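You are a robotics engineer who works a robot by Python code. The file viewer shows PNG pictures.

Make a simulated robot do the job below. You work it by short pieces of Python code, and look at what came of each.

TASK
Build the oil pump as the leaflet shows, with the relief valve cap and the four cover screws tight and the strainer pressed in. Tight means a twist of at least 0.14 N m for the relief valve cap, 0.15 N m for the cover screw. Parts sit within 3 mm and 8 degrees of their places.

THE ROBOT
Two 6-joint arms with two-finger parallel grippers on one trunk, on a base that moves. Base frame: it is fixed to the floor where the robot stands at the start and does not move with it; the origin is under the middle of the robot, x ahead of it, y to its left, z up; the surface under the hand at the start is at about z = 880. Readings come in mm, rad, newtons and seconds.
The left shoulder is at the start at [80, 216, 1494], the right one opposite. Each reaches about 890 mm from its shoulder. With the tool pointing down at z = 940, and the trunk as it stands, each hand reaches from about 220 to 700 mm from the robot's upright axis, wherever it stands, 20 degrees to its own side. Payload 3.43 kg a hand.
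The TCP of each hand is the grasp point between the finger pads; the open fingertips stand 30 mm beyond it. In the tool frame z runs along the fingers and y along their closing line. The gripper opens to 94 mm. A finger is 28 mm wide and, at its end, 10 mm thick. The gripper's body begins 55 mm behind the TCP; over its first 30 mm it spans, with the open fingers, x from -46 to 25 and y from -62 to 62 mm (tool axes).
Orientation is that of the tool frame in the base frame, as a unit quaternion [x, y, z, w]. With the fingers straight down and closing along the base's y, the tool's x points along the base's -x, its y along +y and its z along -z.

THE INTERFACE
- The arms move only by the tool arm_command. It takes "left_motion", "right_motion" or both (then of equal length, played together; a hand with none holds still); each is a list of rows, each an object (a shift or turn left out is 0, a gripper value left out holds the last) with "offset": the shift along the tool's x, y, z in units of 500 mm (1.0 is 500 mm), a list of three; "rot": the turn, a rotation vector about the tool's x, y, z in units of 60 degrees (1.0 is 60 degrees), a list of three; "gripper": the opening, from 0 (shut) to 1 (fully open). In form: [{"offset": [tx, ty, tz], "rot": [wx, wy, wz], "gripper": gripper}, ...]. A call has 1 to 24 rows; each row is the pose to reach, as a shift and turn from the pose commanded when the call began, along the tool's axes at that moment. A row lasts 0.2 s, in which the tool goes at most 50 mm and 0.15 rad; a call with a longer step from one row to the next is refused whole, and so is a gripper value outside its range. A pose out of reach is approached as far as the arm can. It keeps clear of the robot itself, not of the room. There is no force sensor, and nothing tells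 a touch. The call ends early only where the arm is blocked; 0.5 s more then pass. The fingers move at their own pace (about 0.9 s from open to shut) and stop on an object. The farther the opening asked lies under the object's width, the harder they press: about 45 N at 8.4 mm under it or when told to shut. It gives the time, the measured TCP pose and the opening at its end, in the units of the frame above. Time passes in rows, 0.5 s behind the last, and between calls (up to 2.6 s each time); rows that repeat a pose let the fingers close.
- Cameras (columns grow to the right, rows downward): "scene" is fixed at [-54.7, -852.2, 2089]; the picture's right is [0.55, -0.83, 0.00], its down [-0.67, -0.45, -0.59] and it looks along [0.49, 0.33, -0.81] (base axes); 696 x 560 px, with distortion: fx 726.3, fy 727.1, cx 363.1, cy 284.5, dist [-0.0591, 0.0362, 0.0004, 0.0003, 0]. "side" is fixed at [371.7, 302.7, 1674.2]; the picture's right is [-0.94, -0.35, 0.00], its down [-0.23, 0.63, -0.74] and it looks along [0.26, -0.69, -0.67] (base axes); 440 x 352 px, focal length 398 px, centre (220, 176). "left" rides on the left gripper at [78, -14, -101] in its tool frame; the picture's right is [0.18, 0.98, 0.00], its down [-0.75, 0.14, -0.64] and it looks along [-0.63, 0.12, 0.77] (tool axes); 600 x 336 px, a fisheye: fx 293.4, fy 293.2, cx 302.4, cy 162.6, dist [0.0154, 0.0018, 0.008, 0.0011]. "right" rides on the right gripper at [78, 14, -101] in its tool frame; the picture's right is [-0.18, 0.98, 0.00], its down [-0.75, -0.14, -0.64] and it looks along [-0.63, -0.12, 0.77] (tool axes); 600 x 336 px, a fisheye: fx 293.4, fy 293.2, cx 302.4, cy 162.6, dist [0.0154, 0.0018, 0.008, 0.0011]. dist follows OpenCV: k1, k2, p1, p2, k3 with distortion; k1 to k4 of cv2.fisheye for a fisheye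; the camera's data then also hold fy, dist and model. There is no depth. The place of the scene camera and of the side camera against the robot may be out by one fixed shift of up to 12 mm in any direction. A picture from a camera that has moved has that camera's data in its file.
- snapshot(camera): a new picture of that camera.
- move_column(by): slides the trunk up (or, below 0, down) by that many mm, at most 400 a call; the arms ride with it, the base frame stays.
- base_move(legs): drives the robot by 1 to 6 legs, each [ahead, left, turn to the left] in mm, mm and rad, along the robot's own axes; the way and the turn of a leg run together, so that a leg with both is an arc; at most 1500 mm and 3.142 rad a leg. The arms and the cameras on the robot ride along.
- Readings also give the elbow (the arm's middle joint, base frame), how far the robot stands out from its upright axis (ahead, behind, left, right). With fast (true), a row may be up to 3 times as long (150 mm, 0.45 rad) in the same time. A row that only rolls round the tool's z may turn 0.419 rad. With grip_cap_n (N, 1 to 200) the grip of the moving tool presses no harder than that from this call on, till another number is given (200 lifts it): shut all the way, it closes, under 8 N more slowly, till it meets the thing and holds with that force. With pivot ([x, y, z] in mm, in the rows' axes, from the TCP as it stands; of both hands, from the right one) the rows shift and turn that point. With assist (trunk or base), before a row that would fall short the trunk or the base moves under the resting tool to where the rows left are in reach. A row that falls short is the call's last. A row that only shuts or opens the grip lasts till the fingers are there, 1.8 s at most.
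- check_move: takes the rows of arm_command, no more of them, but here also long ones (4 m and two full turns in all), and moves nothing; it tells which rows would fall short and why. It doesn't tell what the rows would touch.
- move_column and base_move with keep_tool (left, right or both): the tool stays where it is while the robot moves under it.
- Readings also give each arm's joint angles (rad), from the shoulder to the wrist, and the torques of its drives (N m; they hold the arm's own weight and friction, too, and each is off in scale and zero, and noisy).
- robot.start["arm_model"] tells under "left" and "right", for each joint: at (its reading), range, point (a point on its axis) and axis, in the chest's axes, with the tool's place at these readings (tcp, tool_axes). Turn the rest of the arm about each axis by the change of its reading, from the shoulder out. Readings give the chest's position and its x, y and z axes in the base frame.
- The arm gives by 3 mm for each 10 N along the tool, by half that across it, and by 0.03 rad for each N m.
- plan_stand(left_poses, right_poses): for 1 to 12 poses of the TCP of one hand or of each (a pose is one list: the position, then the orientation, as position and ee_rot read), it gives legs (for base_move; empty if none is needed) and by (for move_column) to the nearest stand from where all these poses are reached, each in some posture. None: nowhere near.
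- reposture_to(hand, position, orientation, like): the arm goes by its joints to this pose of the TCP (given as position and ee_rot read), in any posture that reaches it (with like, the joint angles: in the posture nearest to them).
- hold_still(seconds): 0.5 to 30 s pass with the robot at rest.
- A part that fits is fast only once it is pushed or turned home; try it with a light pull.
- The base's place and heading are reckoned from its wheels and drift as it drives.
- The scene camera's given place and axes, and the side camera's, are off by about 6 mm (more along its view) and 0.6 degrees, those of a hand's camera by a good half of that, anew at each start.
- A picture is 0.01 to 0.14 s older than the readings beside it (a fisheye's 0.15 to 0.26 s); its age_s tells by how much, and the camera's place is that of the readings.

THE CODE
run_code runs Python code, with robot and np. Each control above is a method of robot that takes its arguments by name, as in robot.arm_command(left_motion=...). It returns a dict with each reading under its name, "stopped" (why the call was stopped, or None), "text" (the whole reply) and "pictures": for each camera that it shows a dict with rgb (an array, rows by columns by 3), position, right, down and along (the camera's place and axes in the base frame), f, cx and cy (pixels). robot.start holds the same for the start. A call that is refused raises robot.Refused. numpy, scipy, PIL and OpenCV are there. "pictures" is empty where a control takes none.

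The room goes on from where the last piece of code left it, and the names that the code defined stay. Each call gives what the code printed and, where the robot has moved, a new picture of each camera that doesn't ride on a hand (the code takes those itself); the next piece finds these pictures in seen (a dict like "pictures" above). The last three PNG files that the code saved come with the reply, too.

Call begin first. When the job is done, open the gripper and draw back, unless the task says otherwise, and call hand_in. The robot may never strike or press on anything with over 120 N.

Request:
begin()

```text
The code runs in /workdir/runs/start0.
time_s: 0.0
left_position: [612.8, -32.1, 1154.9]
left_ee_rot: [0.0, 1.0, -0.001, 0.0]
left_width: 94.2
left_joint angles: [-0.435, 0.784, 0.0, 1.21, 0.0, -1.995, 0.435]
left_joint torques: [-1.44, 19.5, 1.1, 6.17, -0.2, 0.14, 0.06]
left_elbow: [333.9, 96.8, 1263.7]
right_position: [241.8, -703.2, 999.5]
right_ee_rot: [0.0, 1.0, 0.001, 0.0]
right_width: 93.9
right_joint angles: [1.25, 0.461, 0.0, 1.285, 0.0, -1.745, -1.25]
right_joint torques: [-0.53, 17.98, 1.08, 8.11, 0.07, -0.05, 0.06]
right_elbow: [138.5, -401.6, 1186.4]
trunk travel left (down, up): [-825.0, 15.0]
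robot x, y, heading: [-2.0, -1.3, -0.003]
stands out: [664.0, 332.0, 308.0, 765.0]
chest position: [0.8, 0.2, 1493.0]
chest axes: [[1.0, 0.0, -0.0002], [0.0, 1.0, 0.0002], [0.0002, -0.0002, 1.0]]
at 0 s; pictures: scene, side
```

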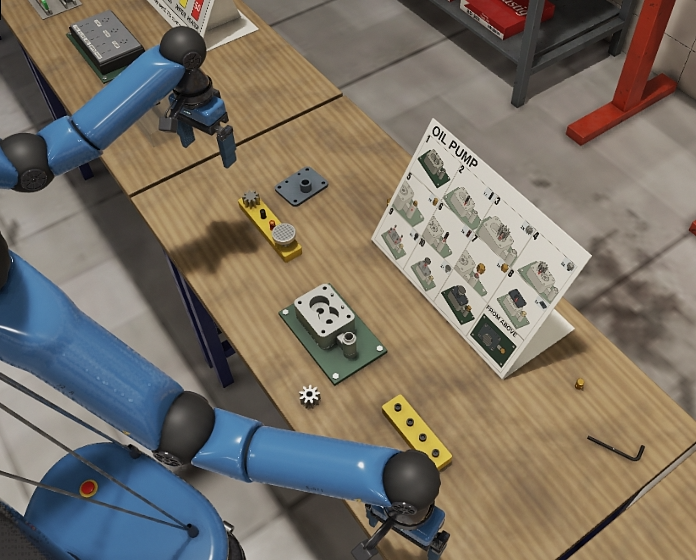

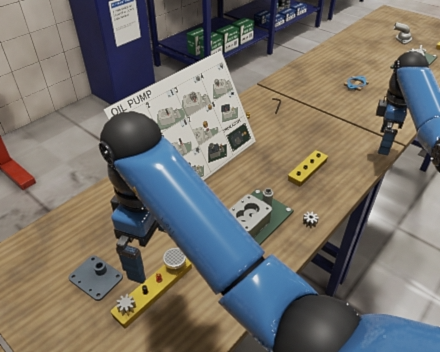

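```python
import numpy as np, cv2, json
from PIL import Image
print(robot.start.keys())
for k,v in robot.start.items():
    if k not in('pictures','text'): print(k,v)
for k,v in robot.start['pictures'].items():
    print(k,{a:b for a,b in v.items() if a!='rgb'})
def save(img,name,s=1):
    im=Image.fromarray(img)
    if s!=1: im=im.resize((int(im.width*s),int(im.height*s)),Image.LANCZOS)
    im.save(name)
sc=robot.start['pictures']['scene']['rgb']
save(sc[105:390,360:610],'a.png',4)
r=robot.snapshot(camera='left'); print(r.keys()); save(r['pictures']['left']['rgb'],'l.png',2)
print({a:b for a,b in r['pictures']['left'].items() if a!='rgb'})
r=robot.snapshot(camera='right'); save(r['pictures']['right']['rgb'],'r.png',2)
```

```text
dict_keys(['stopped', 'text', 'time_s', 'left_position', 'left_ee_rot', 'left_width', 'left_joint angles', 'left_joint torques', 'left_elbow', 'right_position', 'right_ee_rot', 'right_width', 'right_joint angles', 'right_joint torques', 'right_elbow', 'trunk travel left (down, up)', 'robot x, y, heading', 'stands out', 'chest position', 'chest axes', 'pictures', 'arm_model'])
stopped None
time_s 0.0
left_position [612.8, -32.1, 1154.9]
left_ee_rot [0.0, 1.0, -0.001, 0.0]
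left_width 94.2
left_joint angles [-0.435, 0.784, 0.0, 1.21, 0.0, -1.995, 0.435]
left_joint torques [-1.44, 19.5, 1.1, 6.17, -0.2, 0.14, 0.06]
left_elbow [333.9, 96.8, 1263.7]
right_position [241.8, -703.2, 999.5]
right_ee_rot [0.0, 1.0, 0.001, 0.0]
right_width 93.9
right_joint angles [1.25, 0.461, 0.0, 1.285, 0.0, -1.745, -1.25]
right_joint torques [-0.53, 17.98, 1.08, 8.11, 0.07, -0.05, 0.06]
right_elbow [138.5, -401.6, 1186.4]
trunk travel left (down, up) [-825.0, 15.0]
robot x, y, heading [-2.0, -1.3, -0.003]
stands out [664.0, 332.0, 308.0, 765.0]
chest position [0.8, 0.2, 1493.0]
chest axes [[1.0, 0.0, -0.0002], [0.0, 1.0, 0.0002], [0.0002, -0.0002, 1.0]]
arm_model {'left': {'at': [-0.43389, 0.78418, 0.0, 1.21004, 0.0, -1.99421, 0.43406], 'range': [[-1.8675, 1.8675], [-1.15192, 2.16421], [0.0, 0.0], [0.03491, 2.56563], [-2.86234, 2.86234], [-2.00713, 2.00713], [-3.00197, 3.00197]], 'point': [[79.7, 215.9, 102.1], [79.7, 215.9, 0.2], [149.4, 183.6, -76.8], [335.8, 97.2, -230.2], [433.6, 51.8, -222.1], [612.2, -30.9, -133.3], [612.2, -30.9, -203.3]], 'axis': [[-0.0002, 0.0002, 1.0], [-0.4205, -0.9073, 0.0001], [0.0, 0.0, 0.0], [-0.4205, -0.9073, 0.0001], [-0.827, 0.3833, -0.4112], [-0.4205, -0.9073, 0.0001], [-0.0003, 0.0002, 1.0]], 'slides': [False, False, False, False, False, False, False], 'tcp': [612.3, -31.0, -338.3], 'tool_axes': [[-1.0, 0.0, -0.0003], [0.0, 1.0, -0.0002], [0.0003, -0.0002, -1.0]]}, 'right': {'at': [1.25, 0.46164, 0.0, 1.28421, 0.0, -1.74568, -1.24966], 'range': [[-1.8675, 1.8675], [-1.15192, 2.16421], [0.0, 0.0], [0.03491, 2.56563], [-2.86234, 2.86234], [-2.00713, 2.00713], [-3.00197, 3.00197]], 'point': [[79.7, -215.4, 102.1], [79.7, -215.4, 0.3], [95.0, -261.3, -97.1], [141.1, -400.1, -307.7], [174.7, -501.1, -326.4], [241.7, -702.9, -288.8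], [241.7, -702.9, -358.8]], 'axis': [[0.0002, -0.0002, -1.0], [-0.949, -0.3153, -0.0002], [0.0, 0.0, 0.0], [-0.949, -0.3153, -0.0002], [0.3105, -0.9345, 0.1743], [-0.949, -0.3153, -0.0002], [0.0002, -0.0002, -1.0]], 'slides': [False, False, False, False, False, False, False], 'tcp': [241.8, -703.0, -493.8], 'tool_axes': [[-1.0, 0.0003, -0.0002], [0.0003, 1.0, -0.0002], [0.0002, -0.0002, -1.0]]}}
scene {'position': array([ -54.7, -852.2, 2089. ]), 'right': array([ 0.554 , -0.8325,  0.    ]), 'down': array([-0.6706, -0.4462, -0.5927]), 'along': array([ 0.4934,  0.3283, -0.8054]), 'f': 726.3, 'cx': 363.1, 'cy': 284.5, 'fy': 727.1, 'dist': array([-0.0591,  0.0362,  0.0004,  0.0003,  0.    ]), 'model': 'radial', 'age_s': 0.118}
right {'position': array([ 165.4, -689.1, 1099.1]), 'right': array([ 1.843e-01,  9.828e-01, -4.000e-04]), 'down': array([ 0.753 , -0.141 ,  0.6427]), 'along': array([ 0.6316, -0.1188, -0.7661]), 'f': 293.4, 'cx': 302.4, 'cy': 162.6, 'fy': 293.2, 'dist': array([0.0154, 0.0018, 0.008 , 0.0011]), 'model': 'fisheye', 'age_s': 0.168}
left {'position': array([ 535. ,  -45.4, 1254. ]), 'right': array([-0.1848,  0.9828,  0.0019]), 'down': array([0.7545, 0.1406, 0.6411]), 'along': array([ 0.6298,  0.1199, -0.7675]), 'f': 293.4, 'cx': 302.4, 'cy': 162.6, 'fy': 293.2, 'dist': array([0.0154, 0.0018, 0.008 , 0.0011]), 'model': 'fisheye', 'age_s': 0.219}
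side {'position': array([ 371.7,  302.7, 1674.2]), 'right': array([-0.9376, -0.3477,  0.    ]), 'down': array([-0.2338,  0.6305, -0.7401]), 'along': array([ 0.2573, -0.6939, -0.6725]), 'f': 397.9, 'cx': 220.0, 'cy': 176.0, 'age_s': 0.12}
dict_keys(['stopped', 'text', 'taken', 'pictures'])
{'position': array([ 535. ,  -45.4, 1254. ]), 'right': array([-0.1848,  0.9828,  0.0019]), 'down': array([0.7545, 0.1406, 0.6411]), 'along': array([ 0.6298,  0.1199, -0.7675]), 'f': 293.4, 'cx': 302.4, 'cy': 162.6, 'fy': 293.2, 'dist': array([0.0154, 0.0018, 0.008 , 0.0011]), 'model': 'fisheye', 'age_s': 0.219}
at 0 s; pictures: a.png, l.png, r.png
```

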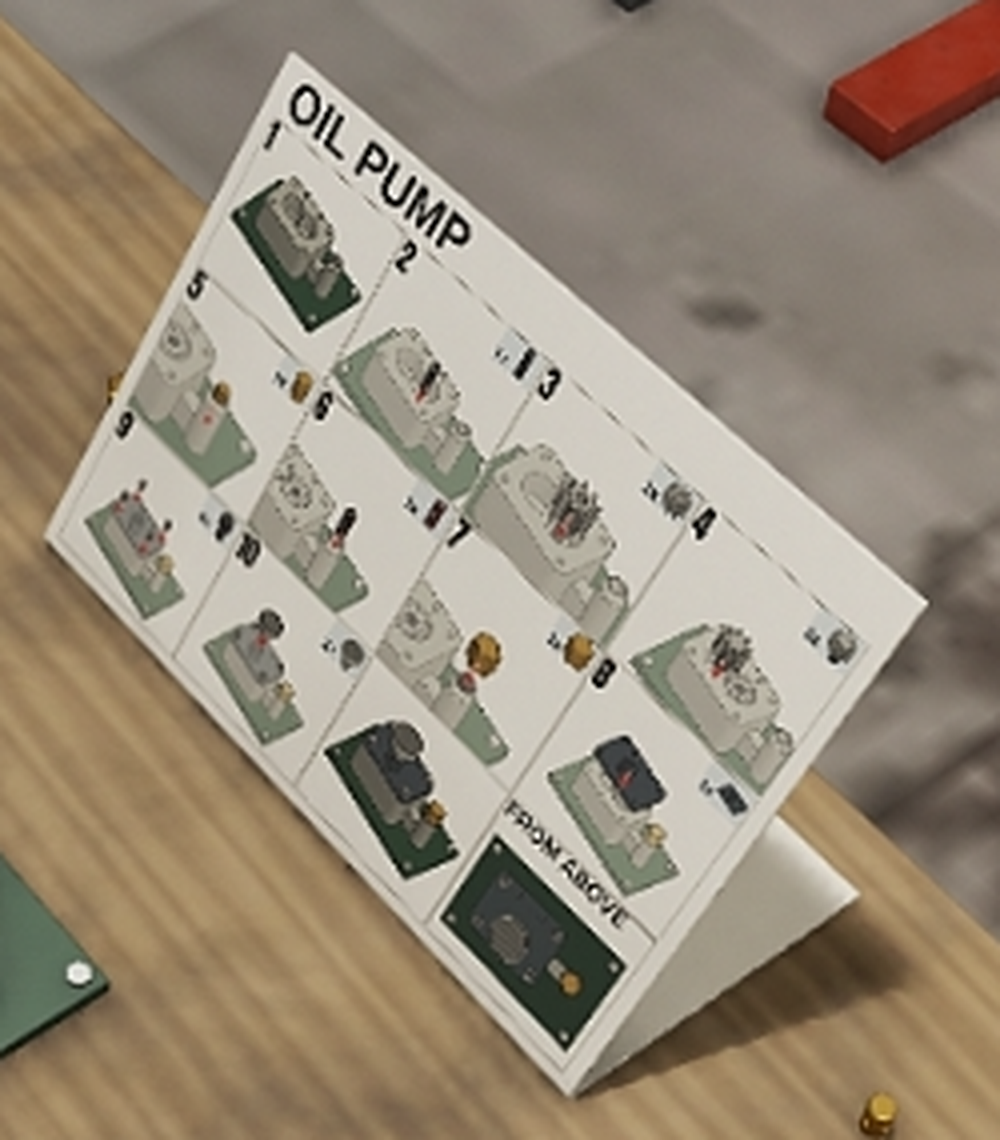

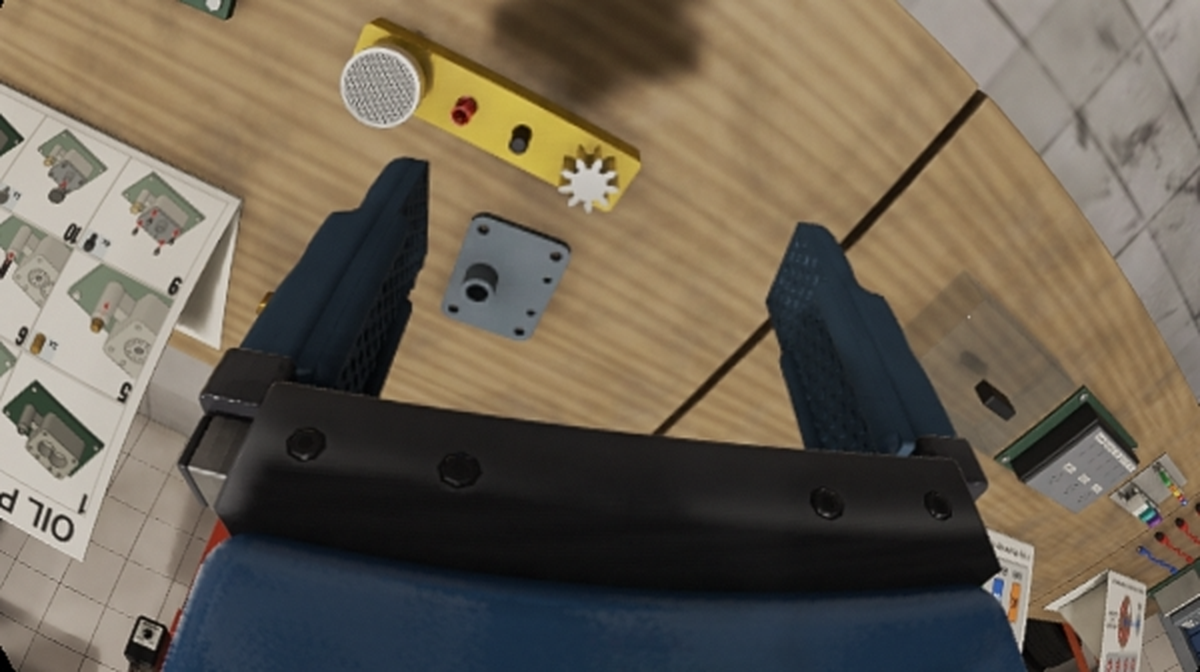

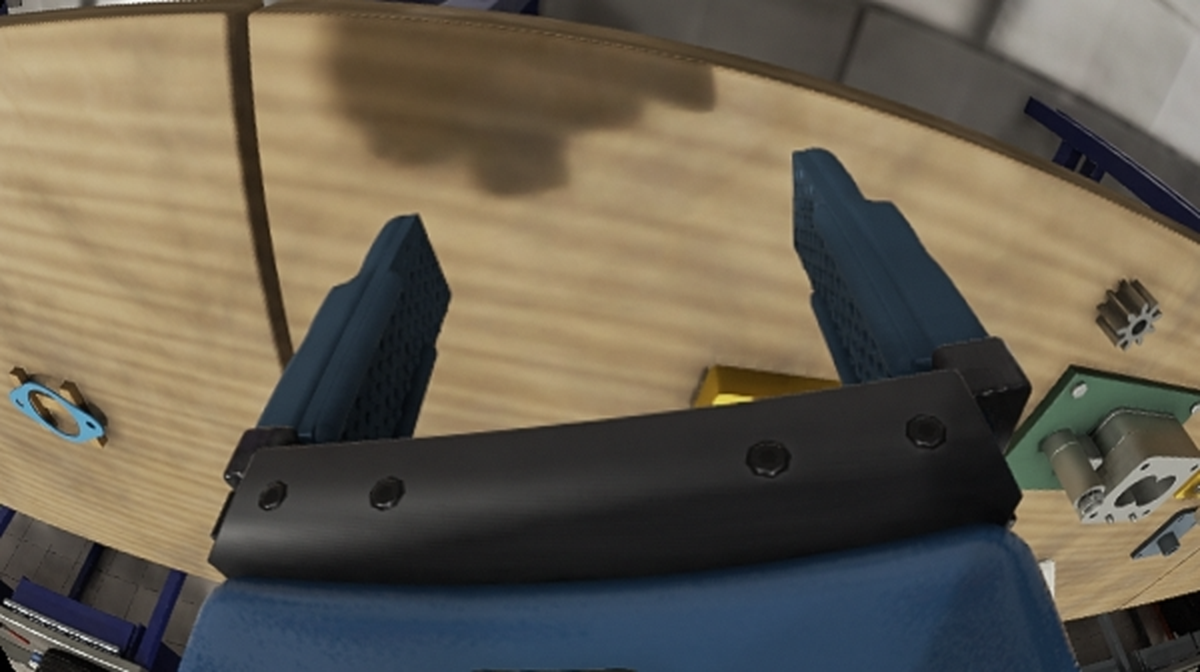

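```python
from scipy.spatial.transform import Rotation as Rot
np.set_printoptions(precision=2,suppress=True,linewidth=160)
def Kof(c): return np.array([[c['f'],0,c['cx']],[0,c.get('fy',c['f']),c['cy']],[0,0,1.]])
def Rcam(c):
    M=np.array([c['right'],c['down'],c['along']],float).T
    u,s,vt=np.linalg.svd(M); return u@vt
def camray(c,uv):
    uv=np.array(uv,float).reshape(-1,1,2)
    m=c.get('model')
    if m=='fisheye':
        x=(uv[:,0,0]-c['cx'])/c['f']; y=(uv[:,0,1]-c['cy'])/c['fy']
        td=np.hypot(x,y); t=td.copy(); k=c['dist']
        for i in range(12): t=td/(1+k[0]*t**2+k[1]*t**4+k[2]*t**6+k[3]*t**8)
        s=np.sin(t)/np.maximum(td,1e-9)
        return np.c_[x*s,y*s,np.cos(t)]
    elif m=='radial': n=cv2.undistortPoints(uv,Kof(c),np.array(c['dist']))[:,0]
    else: n=(uv[:,0]-[c['cx'],c['cy']])/c['f']
    d=np.c_[n,np.ones(len(n))]
    return d/np.linalg.norm(d,axis=1)[:,None]
def ray(c,uv): return camray(c,uv)@Rcam(c).T
def onz(c,uv,z):
    d=ray(c,uv); p=np.array(c['position'])
    t=(z-p[2])/d[:,2]; o=p+d*t[:,None]
    return o[0] if np.ndim(uv)==1 else o
def camproj(c,q):
    m=c.get('model')
    if m=='fisheye':
        r=np.hypot(q[:,0],q[:,1]); t=np.arctan2(r,q[:,2]); k=c['dist']
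        td=t*(1+k[0]*t**2+k[1]*t**4+k[2]*t**6+k[3]*t**8); s=td/np.maximum(r,1e-9)
        return np.c_[c['cx']+c['f']*q[:,0]*s,c['cy']+c['fy']*q[:,1]*s]
    elif m=='radial': return cv2.projectPoints(q.reshape(-1,1,3),np.zeros(3),np.zeros(3),Kof(c),np.array(c['dist']))[0][:,0]
    else: return q[:,:2]/q[:,2:]*c['f']+[c['cx'],c['cy']]
def proj(c,P):
    P=np.array(P,float); q=(P.reshape(-1,3)-c['position'])@Rcam(c)
    o=camproj(c,q)
    return o[0] if P.ndim==1 else o
def tri(obs):
    A=np.zeros((3,3));b=np.zeros(3)
    for c,uv in obs:
        d=ray(c,uv)[0];M=np.eye(3)-np.outer(d,d);A+=M;b+=M@c['position']
    p=np.linalg.solve(A,b)
    return p,[np.round(proj(c,p)-uv,1) for c,uv in obs]
S=robot.start['pictures']['scene'];SD=robot.start['pictures']['side']
for n,uv,z in [('body',(323,308),930),('valve',(349,340),925),('idler',(309,394),900),('screw1',(398,407),905),('screw4',(436,453),905),('cap?',(579,383),890),('key',(615,450),885),('keyend',(588,438),885),('keyc',(637,458),885),('key2',(642,446),885),('cover',(300,186),885),('drivegear',(250,198),930),('pin',(263,213),910),('spring',(272,223),910),('strainer',(285,232),925),('leafBL',(372,240),880),('leafBR',(503,378),880),('leafback',(574,329),880),('gold2',(388,203),890),('edge1',(132,195),880),('edge2',(310,470),880),('far1',(342,95),880),('far2',(690,420),880)]:
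    print(n,onz(S,uv,z))
print(tri([(S,(433,118)),(SD,(103,110))]),tri([(S,(591,256)),(SD,(221,55))]))
print(tri([(S,(309,394)),(SD,(311,217))]),tri([(S,(285,232)),(SD,(174,258))]),tri([(S,(349,338)),(SD,(268,192))]))
save(sc[150:480,220:480],'a.png',4)
```

```text
body [ 565.34 -346.37  930.  ]
valve [ 535.66 -427.44  925.  ]
idler [ 411.62 -422.82  900.  ]
screw1 [ 477.41 -573.7   905.  ]
screw4 [ 438.98 -675.52  905.  ]
cap? [ 713.39 -826.9   890.  ]
key [ 627.28 -935.81  885.  ]
keyend [ 622.15 -886.06  885.  ]
keyc [ 634.55 -974.47  885.  ]
key2 [ 661.09 -973.59  885.  ]
cover [835.75 -86.07 885.  ]
drivegear [713.35 -45.34 930.  ]
pin [707.56 -83.21 910.  ]
spring [ 695.62 -117.36  910.  ]
strainer [ 681.39 -165.01  925.  ]
leafBL [ 796.07 -309.21  880.  ]
leafBR [ 649.92 -701.41  880.  ]
leafback [ 826.8  -768.86  880.  ]
gold2 [ 898.81 -284.58  890.  ]
edge1 [604.43 222.05 880.  ]
edge2 [ 300.25 -504.63  880.  ]
far1 [1158.83   20.5   880.  ]
far2 [  761.67 -1030.02   880.  ]
(array([ 921.15, -362.87, 1151.72]), [array([-0.9,  2. ]), array([-1.3, -1.3])]) (array([ 767.02, -752.18, 1148.74]), [array([-3.1,  5.3]), array([-2.3, -2.6])])
(array([ 398.9 , -424.97,  909.83]), [array([-3.5,  3.3]), array([-2.8, -2. ])]) (array([ 665.6 , -171.16,  934.12]), [array([-2.6,  3.2]), array([-2.9, -2.5])]) (array([ 517.96, -433.85,  950.66]), [array([-2.8,  3. ]), array([-2.3, -1.8])])
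at 0 s; pictures: a.png
```

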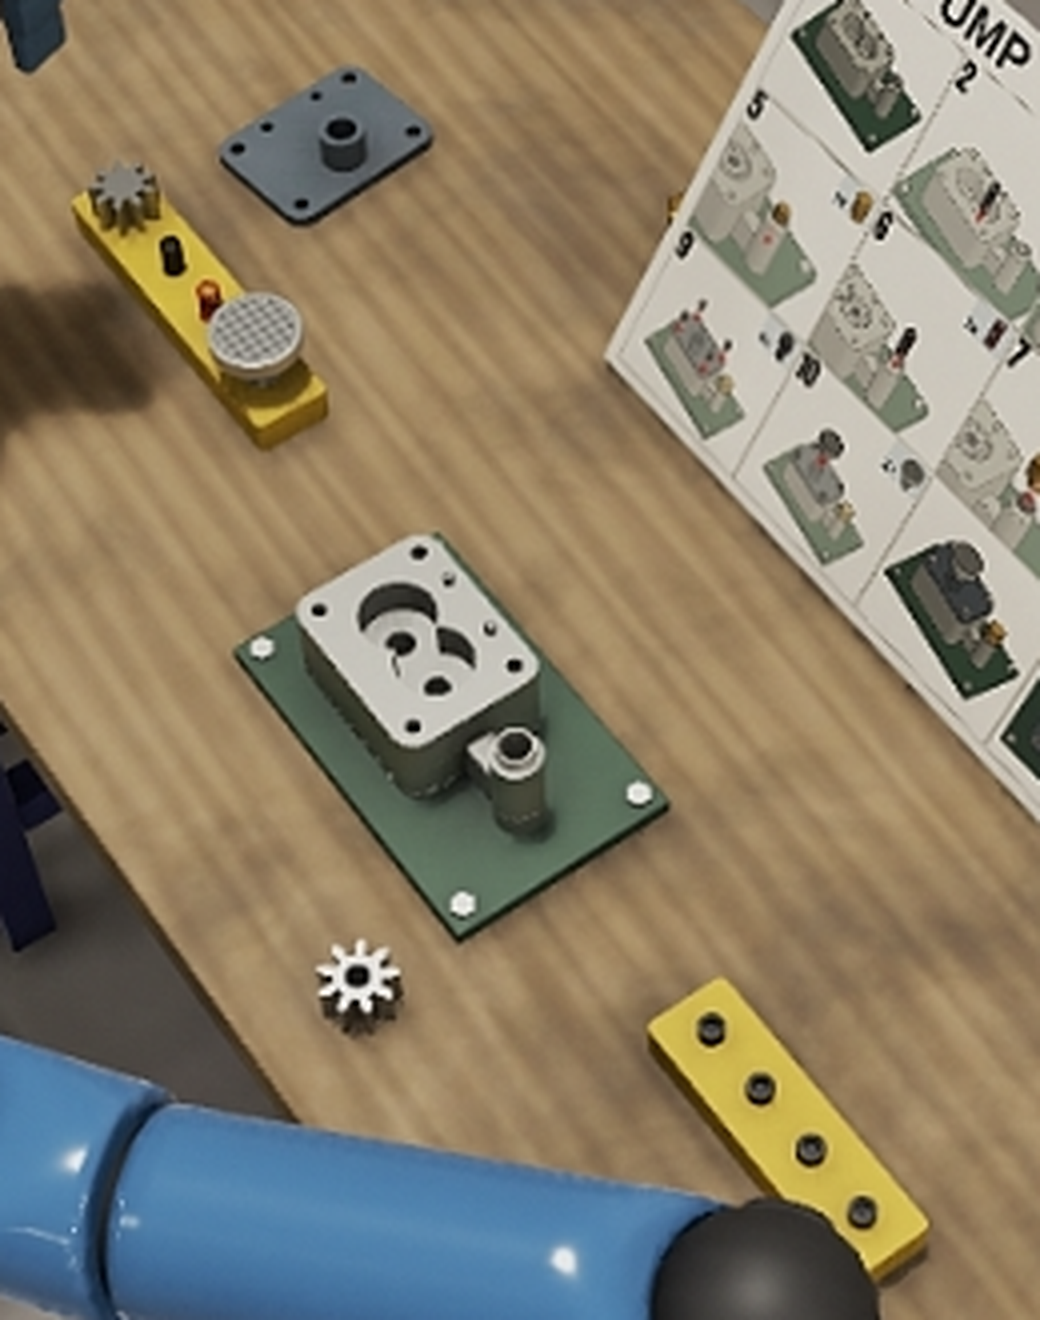

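```python
ST={'r':robot.start}
CMD={}
def meas(h,r=None):
    r=r or ST['r']; return np.array(r[h+'_position'],float),Rot.from_quat(r[h+'_ee_rot'])
def sync(h=None):
    for k in ([h] if h else ['left','right']): CMD[k]=meas(k)
sync()
def upd(r):
    ST['r']=r
    if r.get('stopped'): print('STOPPED:',r['stopped'])
    return r
def show(h):
    r=ST['r'];p,R=meas(h)
    print(h,'t',r['time_s'],'p',p,'z-axis',np.round(R.as_matrix()[:,2],3),'yaw %.1f'%yawof(R),'w',r[h+'_width'],'q',r[h+'_joint angles'],'err',p-CMD[h][0])
DOWN=Rot.from_quat([0,1,0,0])
def ori(yaw,tilt=0,side=0):
    # yaw about world z (deg), tilt: fingers lean forward (away from camera side), side: lean about the hand's forward axis
    return Rot.from_euler('z',yaw,degrees=True)*Rot.from_euler('y',-tilt,degrees=True)*Rot.from_euler('x',side,degrees=True)*DOWN
def yawof(R):
    y=R.as_matrix()[:,1]; return np.degrees(np.arctan2(-y[0],y[1]))
def row(h,p,R,g=None,ref=None):
    p0,R0=ref or CMD[h]
    d={'offset':list(map(float,R0.inv().apply(np.array(p,float)-p0)/500)),'rot':list(map(float,(R0.inv()*R).as_rotvec()/np.radians(60)))}
    if g is not None: d['gripper']=float(np.clip(g/94.,0,1))
    return d
def play(h,poses,g=None,**kw):
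    r=None
    for i in range(0,len(poses),24):
        ch=poses[i:i+24]
        rows=[row(h,p,R,g) for p,R in ch]
        r=upd(robot.arm_command(**{h+'_motion':rows},**kw))
        CMD[h]=(np.array(ch[-1][0],float),ch[-1][1])
        if r.get('stopped'):
            print(r['text']); sync(h); return r
    return r
def line(p0,R0,p,R,step=30,astep=0.12):
    rv=(R0.inv()*R).as_rotvec()
    n=max(1,int(np.ceil(max(np.linalg.norm(p-p0)/step,np.linalg.norm(rv)/astep)-1e-9)))
    return [(p0+(p-p0)*k/n,R0*Rot.from_rotvec(rv*k/n)) for k in range(1,n+1)]
def go(h,p=None,R=None,g=None,step=30,astep=0.12,d=None,**kw):
    p0,R0=CMD[h]
    p=p0.copy() if p is None else np.array(p,float)
    if d is not None: p=p+np.array(d,float)
    R=R0 if R is None else R
    return play(h,line(p0,R0,p,R,step,astep),g,**kw)
def grip(h,w,**kw):
    r=upd(robot.arm_command(**{h+'_motion':[{'gripper':float(np.clip(w/94.,0,1))}]},**kw)); return r[h+'_width']
def chk(h,p,R):
    r=robot.check_move(**{h+'_motion':[row(h,p,R)]}); return r['text']
PICS={}
def snap(cam,name=None,s=2,rot=True):
    c=robot.snapshot(camera=cam)['pictures'][cam]
    if cam in('left','right'):
        c['tcp']=meas(cam); c['cmd']=CMD[cam]; c['w']=ST['r'][cam+'_width']; c['hand']=cam
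    if name: PICS[name]=c; save(c['rgb'],name+'.png',s)
    return c
def base(legs,**kw):
    r=upd(robot.base_move(legs=legs,**kw)); sync(); print('base',r['robot x, y, heading'],r['stands out']); return r
def column(by,**kw):
    r=upd(robot.move_column(by=by,**kw)); sync(); print('chest',r['chest position']); return r
r=base([[0,0,-0.39],[60,-100,0]])
print(r['text'])
c=snap('left','l');c=snap('right','r')
```

```text
base [13.6, -113.5, -0.386] [666.0, 400.0, 357.0, 768.0]
time_s: 3.0
left_position: [571.0, -378.1, 1152.6]
left_ee_rot: [0.191, 0.982, 0.002, -0.001]
left_width: 94.2
left_joint angles: [-0.435, 0.785, 0.0, 1.21, 0.0, -1.995, 0.435]
left_joint torques: [-1.0, 19.85, 1.84, 5.55, -0.33, -0.09, -0.04]
left_elbow: [362.9, -152.3, 1260.1]
right_position: [-25.5, -860.3, 997.0]
right_ee_rot: [0.192, 0.981, 0.002, -0.001]
right_width: 93.9
right_joint angles: [1.25, 0.463, 0.0, 1.283, 0.0, -1.745, -1.25]
right_joint torques: [-0.24, 17.59, 0.88, 7.55, 0.05, -0.25, 0.03]
right_elbow: [-5.9, -537.7, 1187.9]
trunk travel left (down, up): [-825.0, 15.0]
robot x, y, heading: [13.6, -113.5, -0.386]
stands out: [666.0, 400.0, 357.0, 768.0]
chest position: [16.4, -120.1, 1495.1]
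chest axes: [[0.9264, -0.3765, -0.0018], [0.3765, 0.9264, 0.003], [0.0005, -0.0035, 1.0]]
at 3 s; pictures: scene, side, l.png, r.png
```

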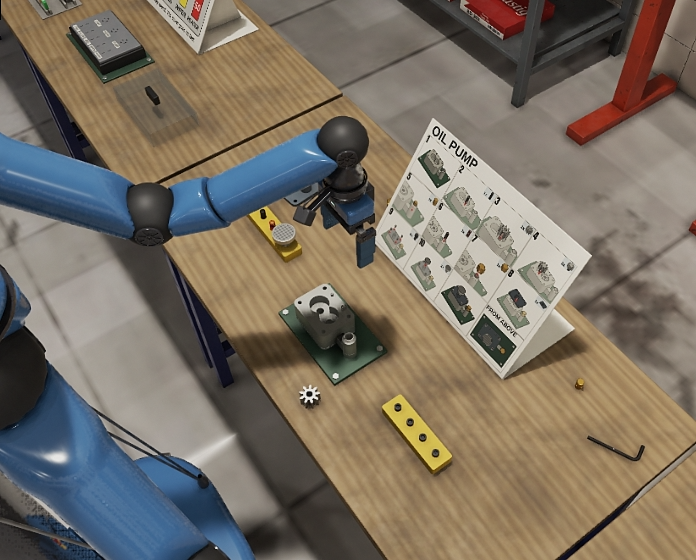

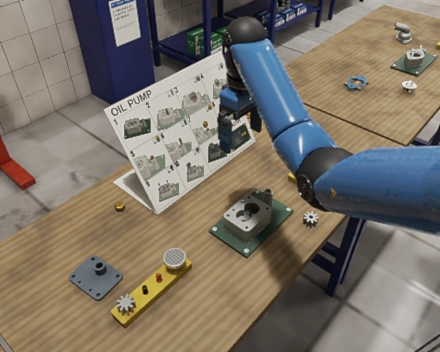

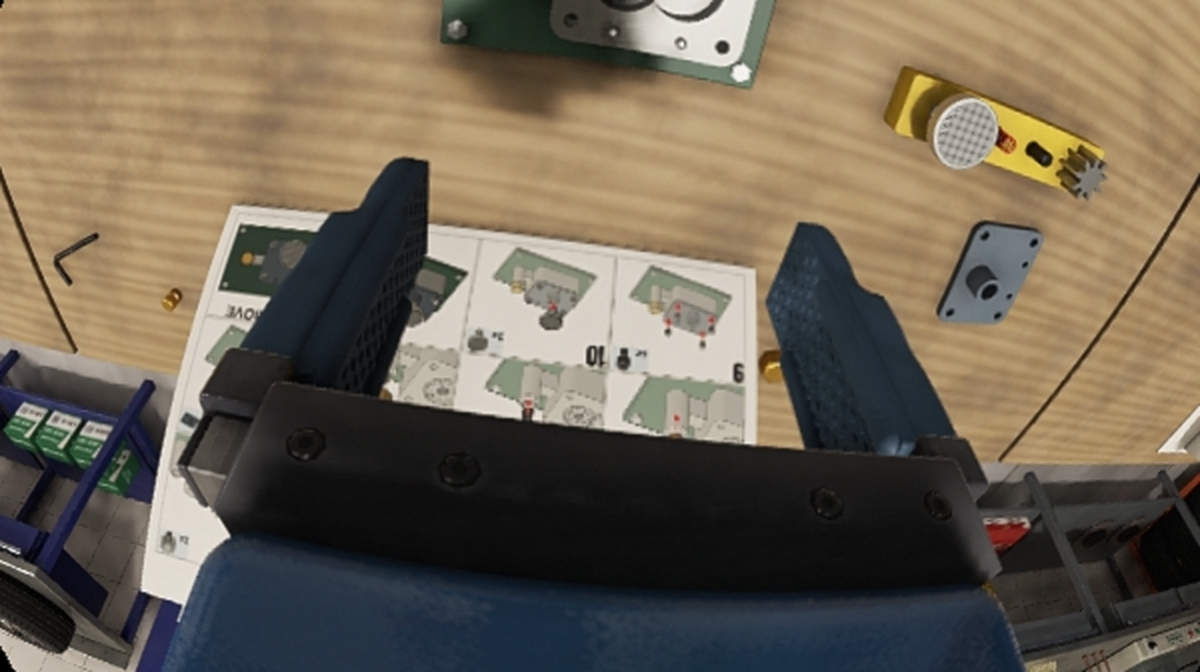

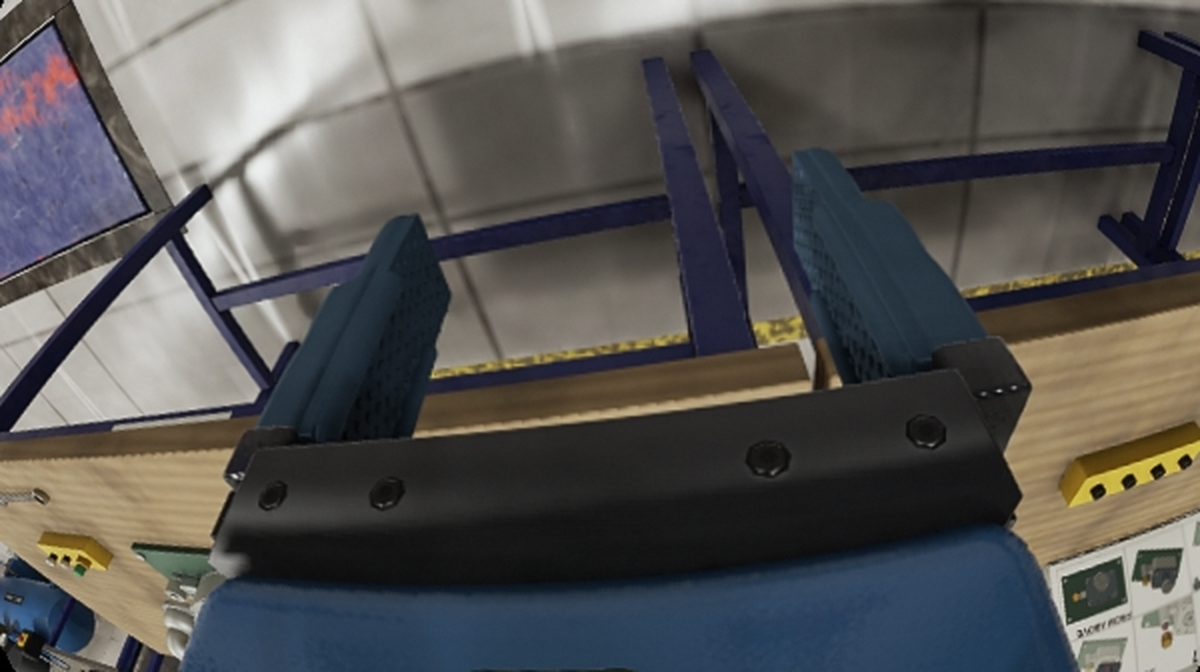

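```python
A0=-22.0
RT=Rot.from_euler('z',A0,degrees=True)
def T(u,v,z): return RT.apply([u,v,z])
def Ti(p): return RT.inv().apply(p)
CAMOFF={'left':np.array([78,-14,-101.]),'right':np.array([78,14,-101.])}
def tcp_for_cam(h,cp,R): return np.array(cp)-R.apply(CAMOFF[h])
go('right',T(380,-520,1200),ori(A0),step=45)
column(-100)
show('right');show('left')
LBL=np.array([796,-309,880.]);LBR=np.array([650,-701,880.]);LTL=np.array([921,-363,1152.])
ex=(LBR-LBL);LW=np.linalg.norm(ex);ex/=LW;ey=LTL-LBL;ey-=ex*(ey@ex);LH=np.linalg.norm(ey);ey/=LH;ln=np.cross(ex,ey)
print(LW,LH,ln,Ti(LBL),Ti(LBR),Ti(LTL))
def rect(c,O,e1,e2,W,H,s=3,interp=cv2.INTER_CUBIC):
    xs,ys=np.meshgrid(np.arange(int(W*s))/s,np.arange(int(H*s))/s)
    P=O+xs[...,None]*e1+ys[...,None]*e2
    uv=proj(c,P.reshape(-1,3)).reshape(xs.shape+(2,)).astype(np.float32)
    return cv2.remap(c['rgb'],uv[...,0],uv[...,1],interp)
R=ori(A0+1.5,35)
for a,b in [(105,200),(105,80),(315,200),(315,80)]:
    cp=LBL+ex*a+ey*b+ln*230
    p=tcp_for_cam('left',cp,R); print(Ti(p),chk('left',p,R))
```

```text
chest [14.0, -115.7, 1393.1]
right t 5.8 p [  27.7 -788.5  956. ] z-axis [-0. -0. -1.] yaw -22.0 w 93.9 q [1.14, 0.295, 0.0, 1.721, -0.002, -2.012, -1.14] err [0. 0. 0.]
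left t 5.8 p [ 569.3 -374.7 1056.1] z-axis [ 0.  0. -1.] yaw -22.0 w 94.2 q [-0.435, 0.784, 0.0, 1.211, 0.0, -1.995, 0.435] err [0. 0. 0.]
418.3061080118243 304.0992253739132 [-0.84  0.31  0.45] [853.79  11.69 880.  ] [ 865.27 -406.46  880.  ] [ 989.92    8.44 1152.  ]
[ 861.85  -79.28 1123.74] every row is in reach
[ 808.21  -80.75 1016.41] every row is in reach
[ 867.61 -289.2  1123.74] left hand would fall short: row 1 (row 1: the arm is stretched; short by 97.0 mm and 0.227 rad; no clear posture reaches the last pose from here; it does with the base 200.0 mm ahead and 0.0 to the left; with assist the robot looks for a place from which the rows are in reach)
[ 813.97 -290.67 1016.41] left hand would fall short: row 1 (row 1: the arm is stretched; short by 58.0 mm and 0.157 rad; no clear posture reaches the last pose from here; it does with the base 71.0 mm ahead and -71.0 to the left; with assist the robot looks for a place from which the rows are in reach)
at 6 s; pictures: scene, side
```

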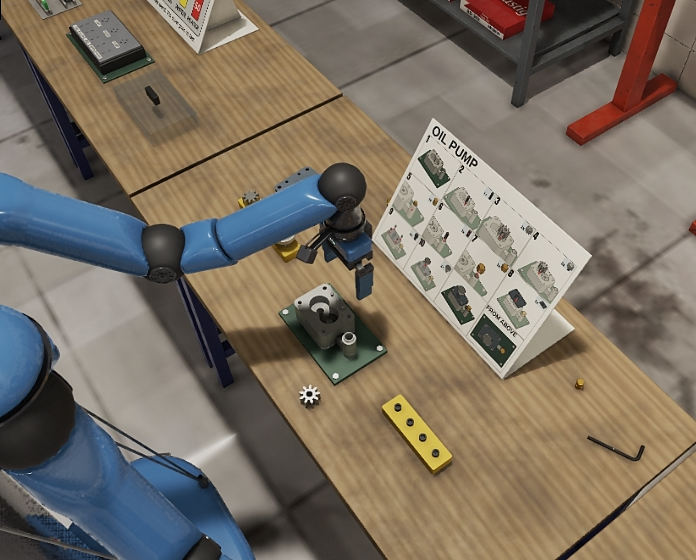

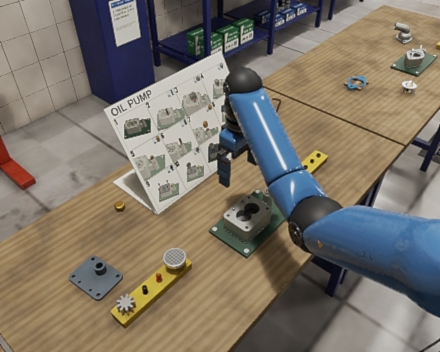

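```python
class Short(Exception): pass
def play(h,poses,g=None,soft=False,**kw):
    r=None
    for i in range(0,len(poses),24):
        ch=poses[i:i+24]
        rows=[row(h,p,R,g) for p,R in ch]
        r=upd(robot.arm_command(**{h+'_motion':rows},**kw))
        CMD[h]=(np.array(ch[-1][0],float),ch[-1][1])
        p,R=meas(h); e=np.linalg.norm(p-CMD[h][0]); ea=(R.inv()*CMD[h][1]).magnitude()
        if r.get('stopped') or 'short' in r['text'] or (not soft and (e>8 or ea>0.08)):
            print(r['text']); sync(h); raise Short('err %.1f %.3f'%(e,ea))
    return r
def leaf(c,name,a0=0,a1=LW,b0=0,b1=LH,s=4):
    im=rect(c,LBL+ex*a0+ey*b1,ex,-ey,a1-a0,b1-b0,s); save(im,name+'.png'); return im
R=ori(A0+1.5,35)
go('left',T(720,-80,1120),R)
go('left',tcp_for_cam('left',LBL+ex*105+ey*225+ln*235,R),R); show('left')
c=snap('left','lf1'); leaf(c,'a',0,320,90,304)
go('left',tcp_for_cam('left',LBL+ex*105+ey*110+ln*235,R),R); show('left')
c=snap('left'); PICS['lf2']=c; leaf(c,'b',0,320,0,200)
```

```text
left t 9.2 p [ 778.8 -397.5 1147.3] z-axis [ 0.53 -0.2  -0.82] yaw -20.9 w 94.2 q [-0.302, 1.056, 0.0, 0.846, -0.188, -1.321, 0.316] err [ 3.12  1.2  -1.04]
left t 10.4 p [ 731.6 -381.  1046.6] z-axis [ 0.54 -0.2  -0.82] yaw -20.8 w 94.2 q [-0.332, 0.787, 0.0, 1.056, -0.208, -1.267, 0.358] err [ 4.11 -0.25  1.12]
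at 10 s; pictures: scene, side, lf1.png, a.png, b.png
```

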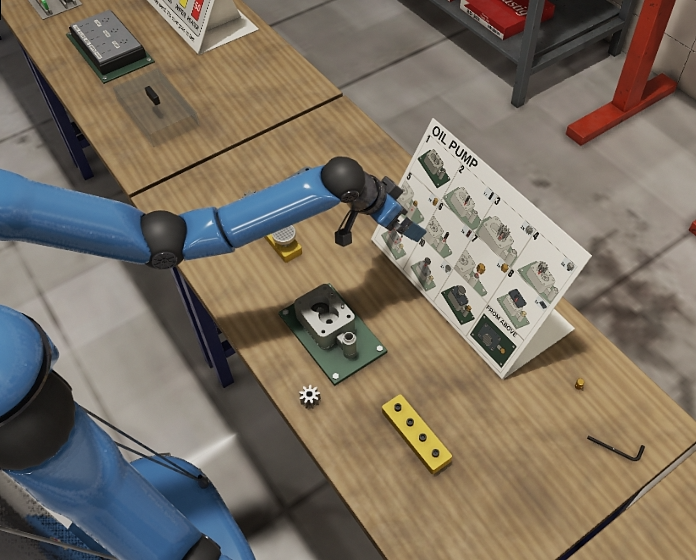

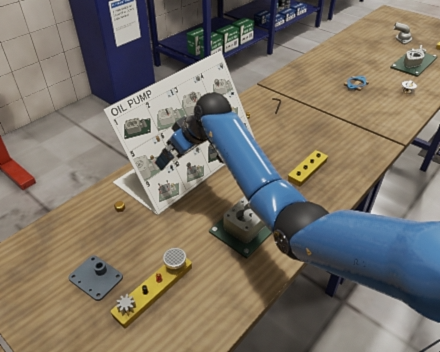

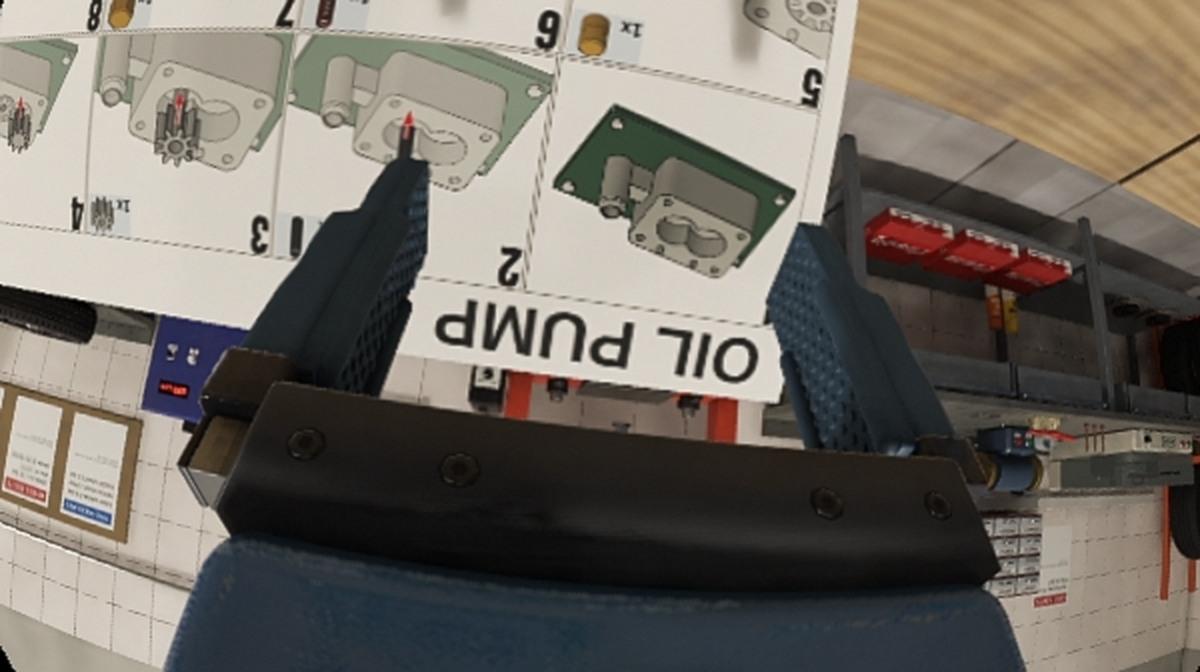

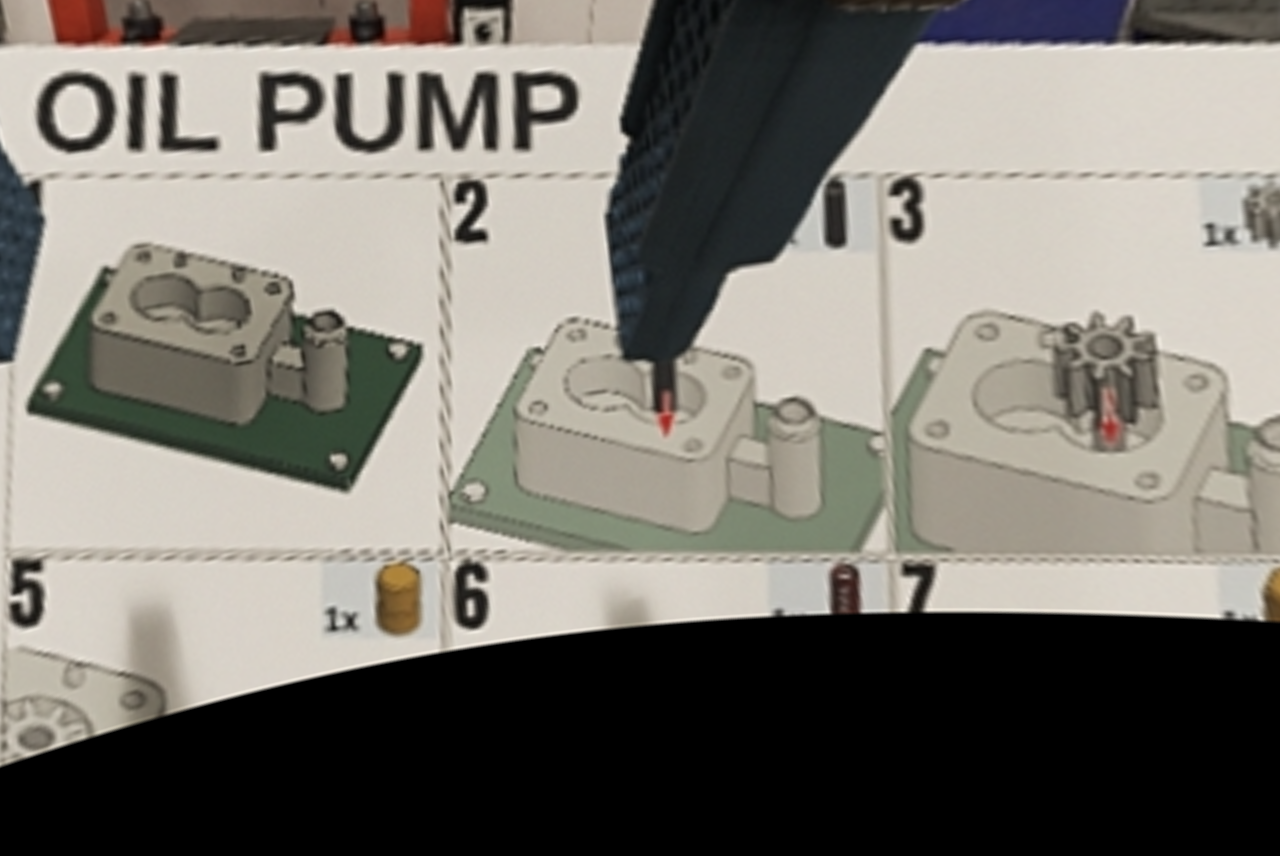

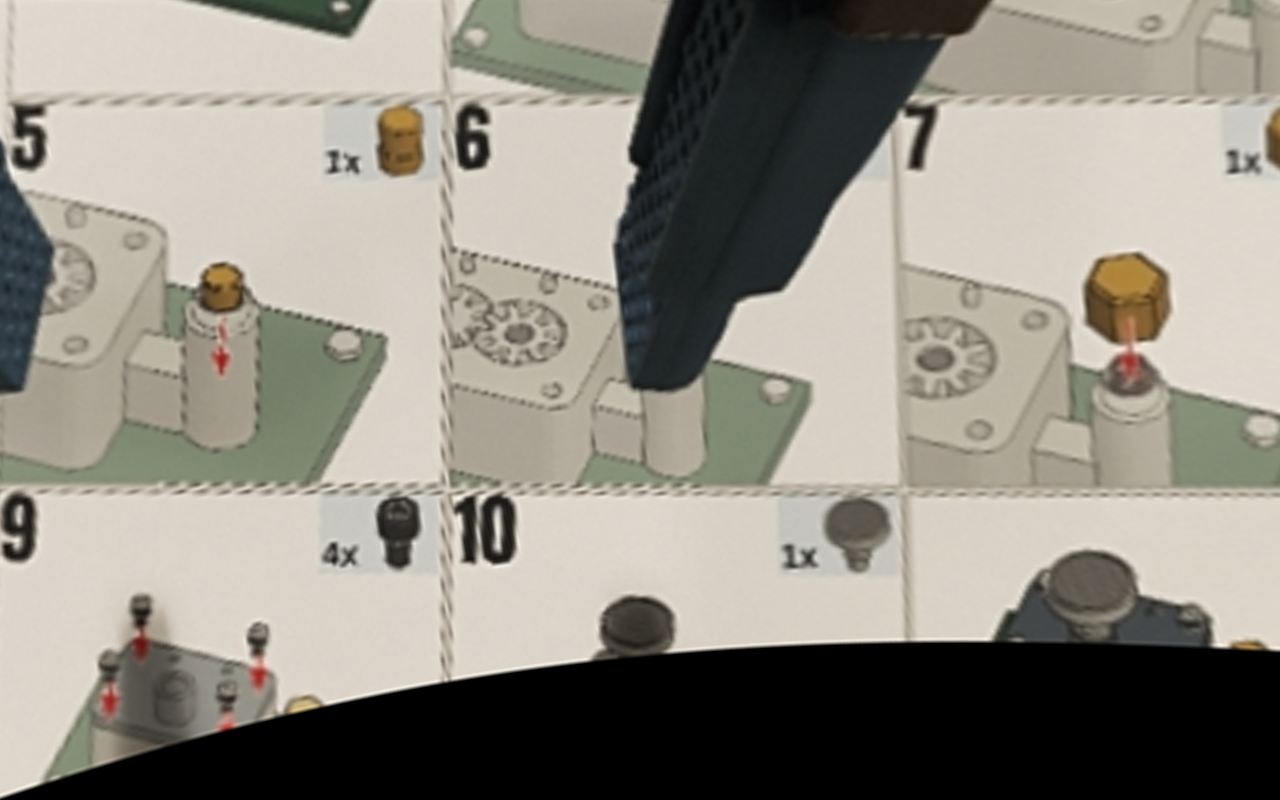

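```python
R=ori(A0+1.5,15)
go('left',tcp_for_cam('left',LBL+ex*125+ey*110+ln*225,R),R); show('left')
c=snap('left'); PICS['lf3']=c; leaf(c,'a',0,320,0,200)
R=ori(A0-15,18)
p=tcp_for_cam('left',LBL+ex*255+ey*115+ln*225,R); print(Ti(p),chk('left',p,R))
go('left',p,R); show('left')
c=snap('left'); PICS['lf4']=c; leaf(c,'b',120,420,0,200)
R=ori(A0-18,30)
p=tcp_for_cam('left',LBL+ex*230+ey*190+ln*250,R); print(Ti(p),chk('left',p,R))
go('left',p,R); show('left')
c=snap('left'); PICS['lf5']=c; leaf(c,'c',120,420,80,290)
```

```text
left t 11.5 p [ 710.8 -395.8  999.5] z-axis [ 0.25 -0.09 -0.96] yaw -20.9 w 94.2 q [-0.335, 1.093, 0.0, 0.398, -0.099, -1.244, 0.377] err [ 0.97 -0.31 -2.13]
[ 816.45 -261.08 1011.52] left hand would fall short: row 1 (row 1: the arm is stretched; short by 150.0 mm and 0.279 rad; no clear posture reaches the last pose from here; it does with the base 100.0 mm ahead and 0.0 to the left and the trunk moved by -150.0; with assist the robot looks for a place from which the rows are in reach)
time_s: 12.4
left_position: [705.9, -407.1, 999.9]
left_ee_rot: [0.186, 0.973, -0.027, 0.133]
left_width: 94.2
left_joint angles: [-0.351, 1.157, 0.0, 0.26, -0.099, -1.164, 0.387]
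left_joint torques: [-0.78, 23.26, 1.76, 6.2, -0.33, 0.42, 0.04]
left_elbow: [425.2, -177.3, 1280.9]
left hand out of reach, approached as far as the arm can: row 1 (row 1: the arm is stretched; short by 16.0 mm and 0.017 rad)
right_position: [28.1, -787.8, 954.8]
right_ee_rot: [0.191, 0.982, -0.001, 0.0]
right_width: 93.9
right_joint angles: [1.14, 0.293, 0.0, 1.717, -0.002, -2.007, -1.14]
right_joint torques: [-0.77, 14.9, 1.31, 7.47, 0.13, -0.01, 0.01]
right_elbow: [13.8, -483.1, 1059.5]
left joints allow a turn about the tool's z of: [3.316, -2.618]
trunk travel left (down, up): [-725.0, 115.0]
robot x, y, heading: [13.6, -113.5, -0.386]
stands out: [778.0, 400.0, 357.0, 681.0]
chest position: [15.2, -116.5, 1395.3]
chest axes: [[0.9265, -0.3764, -0.0002], [0.3764, 0.9265, -0.0003], [0.0003, 0.0002, 1.0]]
Traceback (most recent call last):
  File "code6", line 7, in <module>
    go('left',p,R); show('left')
    ~~^^^^^^^^^^^^
  File "code3", line 46, in go
    return play(h,line(p0,R0,p,R,step,astep),g,**kw)
  File "code5", line 12, in play
    print(r['text']); sync(h); raise Short('err %.1f %.3f'%(e,ea))
                               ^^^^^^^^^^^^^^^^^^^^^^^^^^^^^^^^^^^
Short: err 148.8 0.271
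at 12 s; pictures: scene, side, a.png
```

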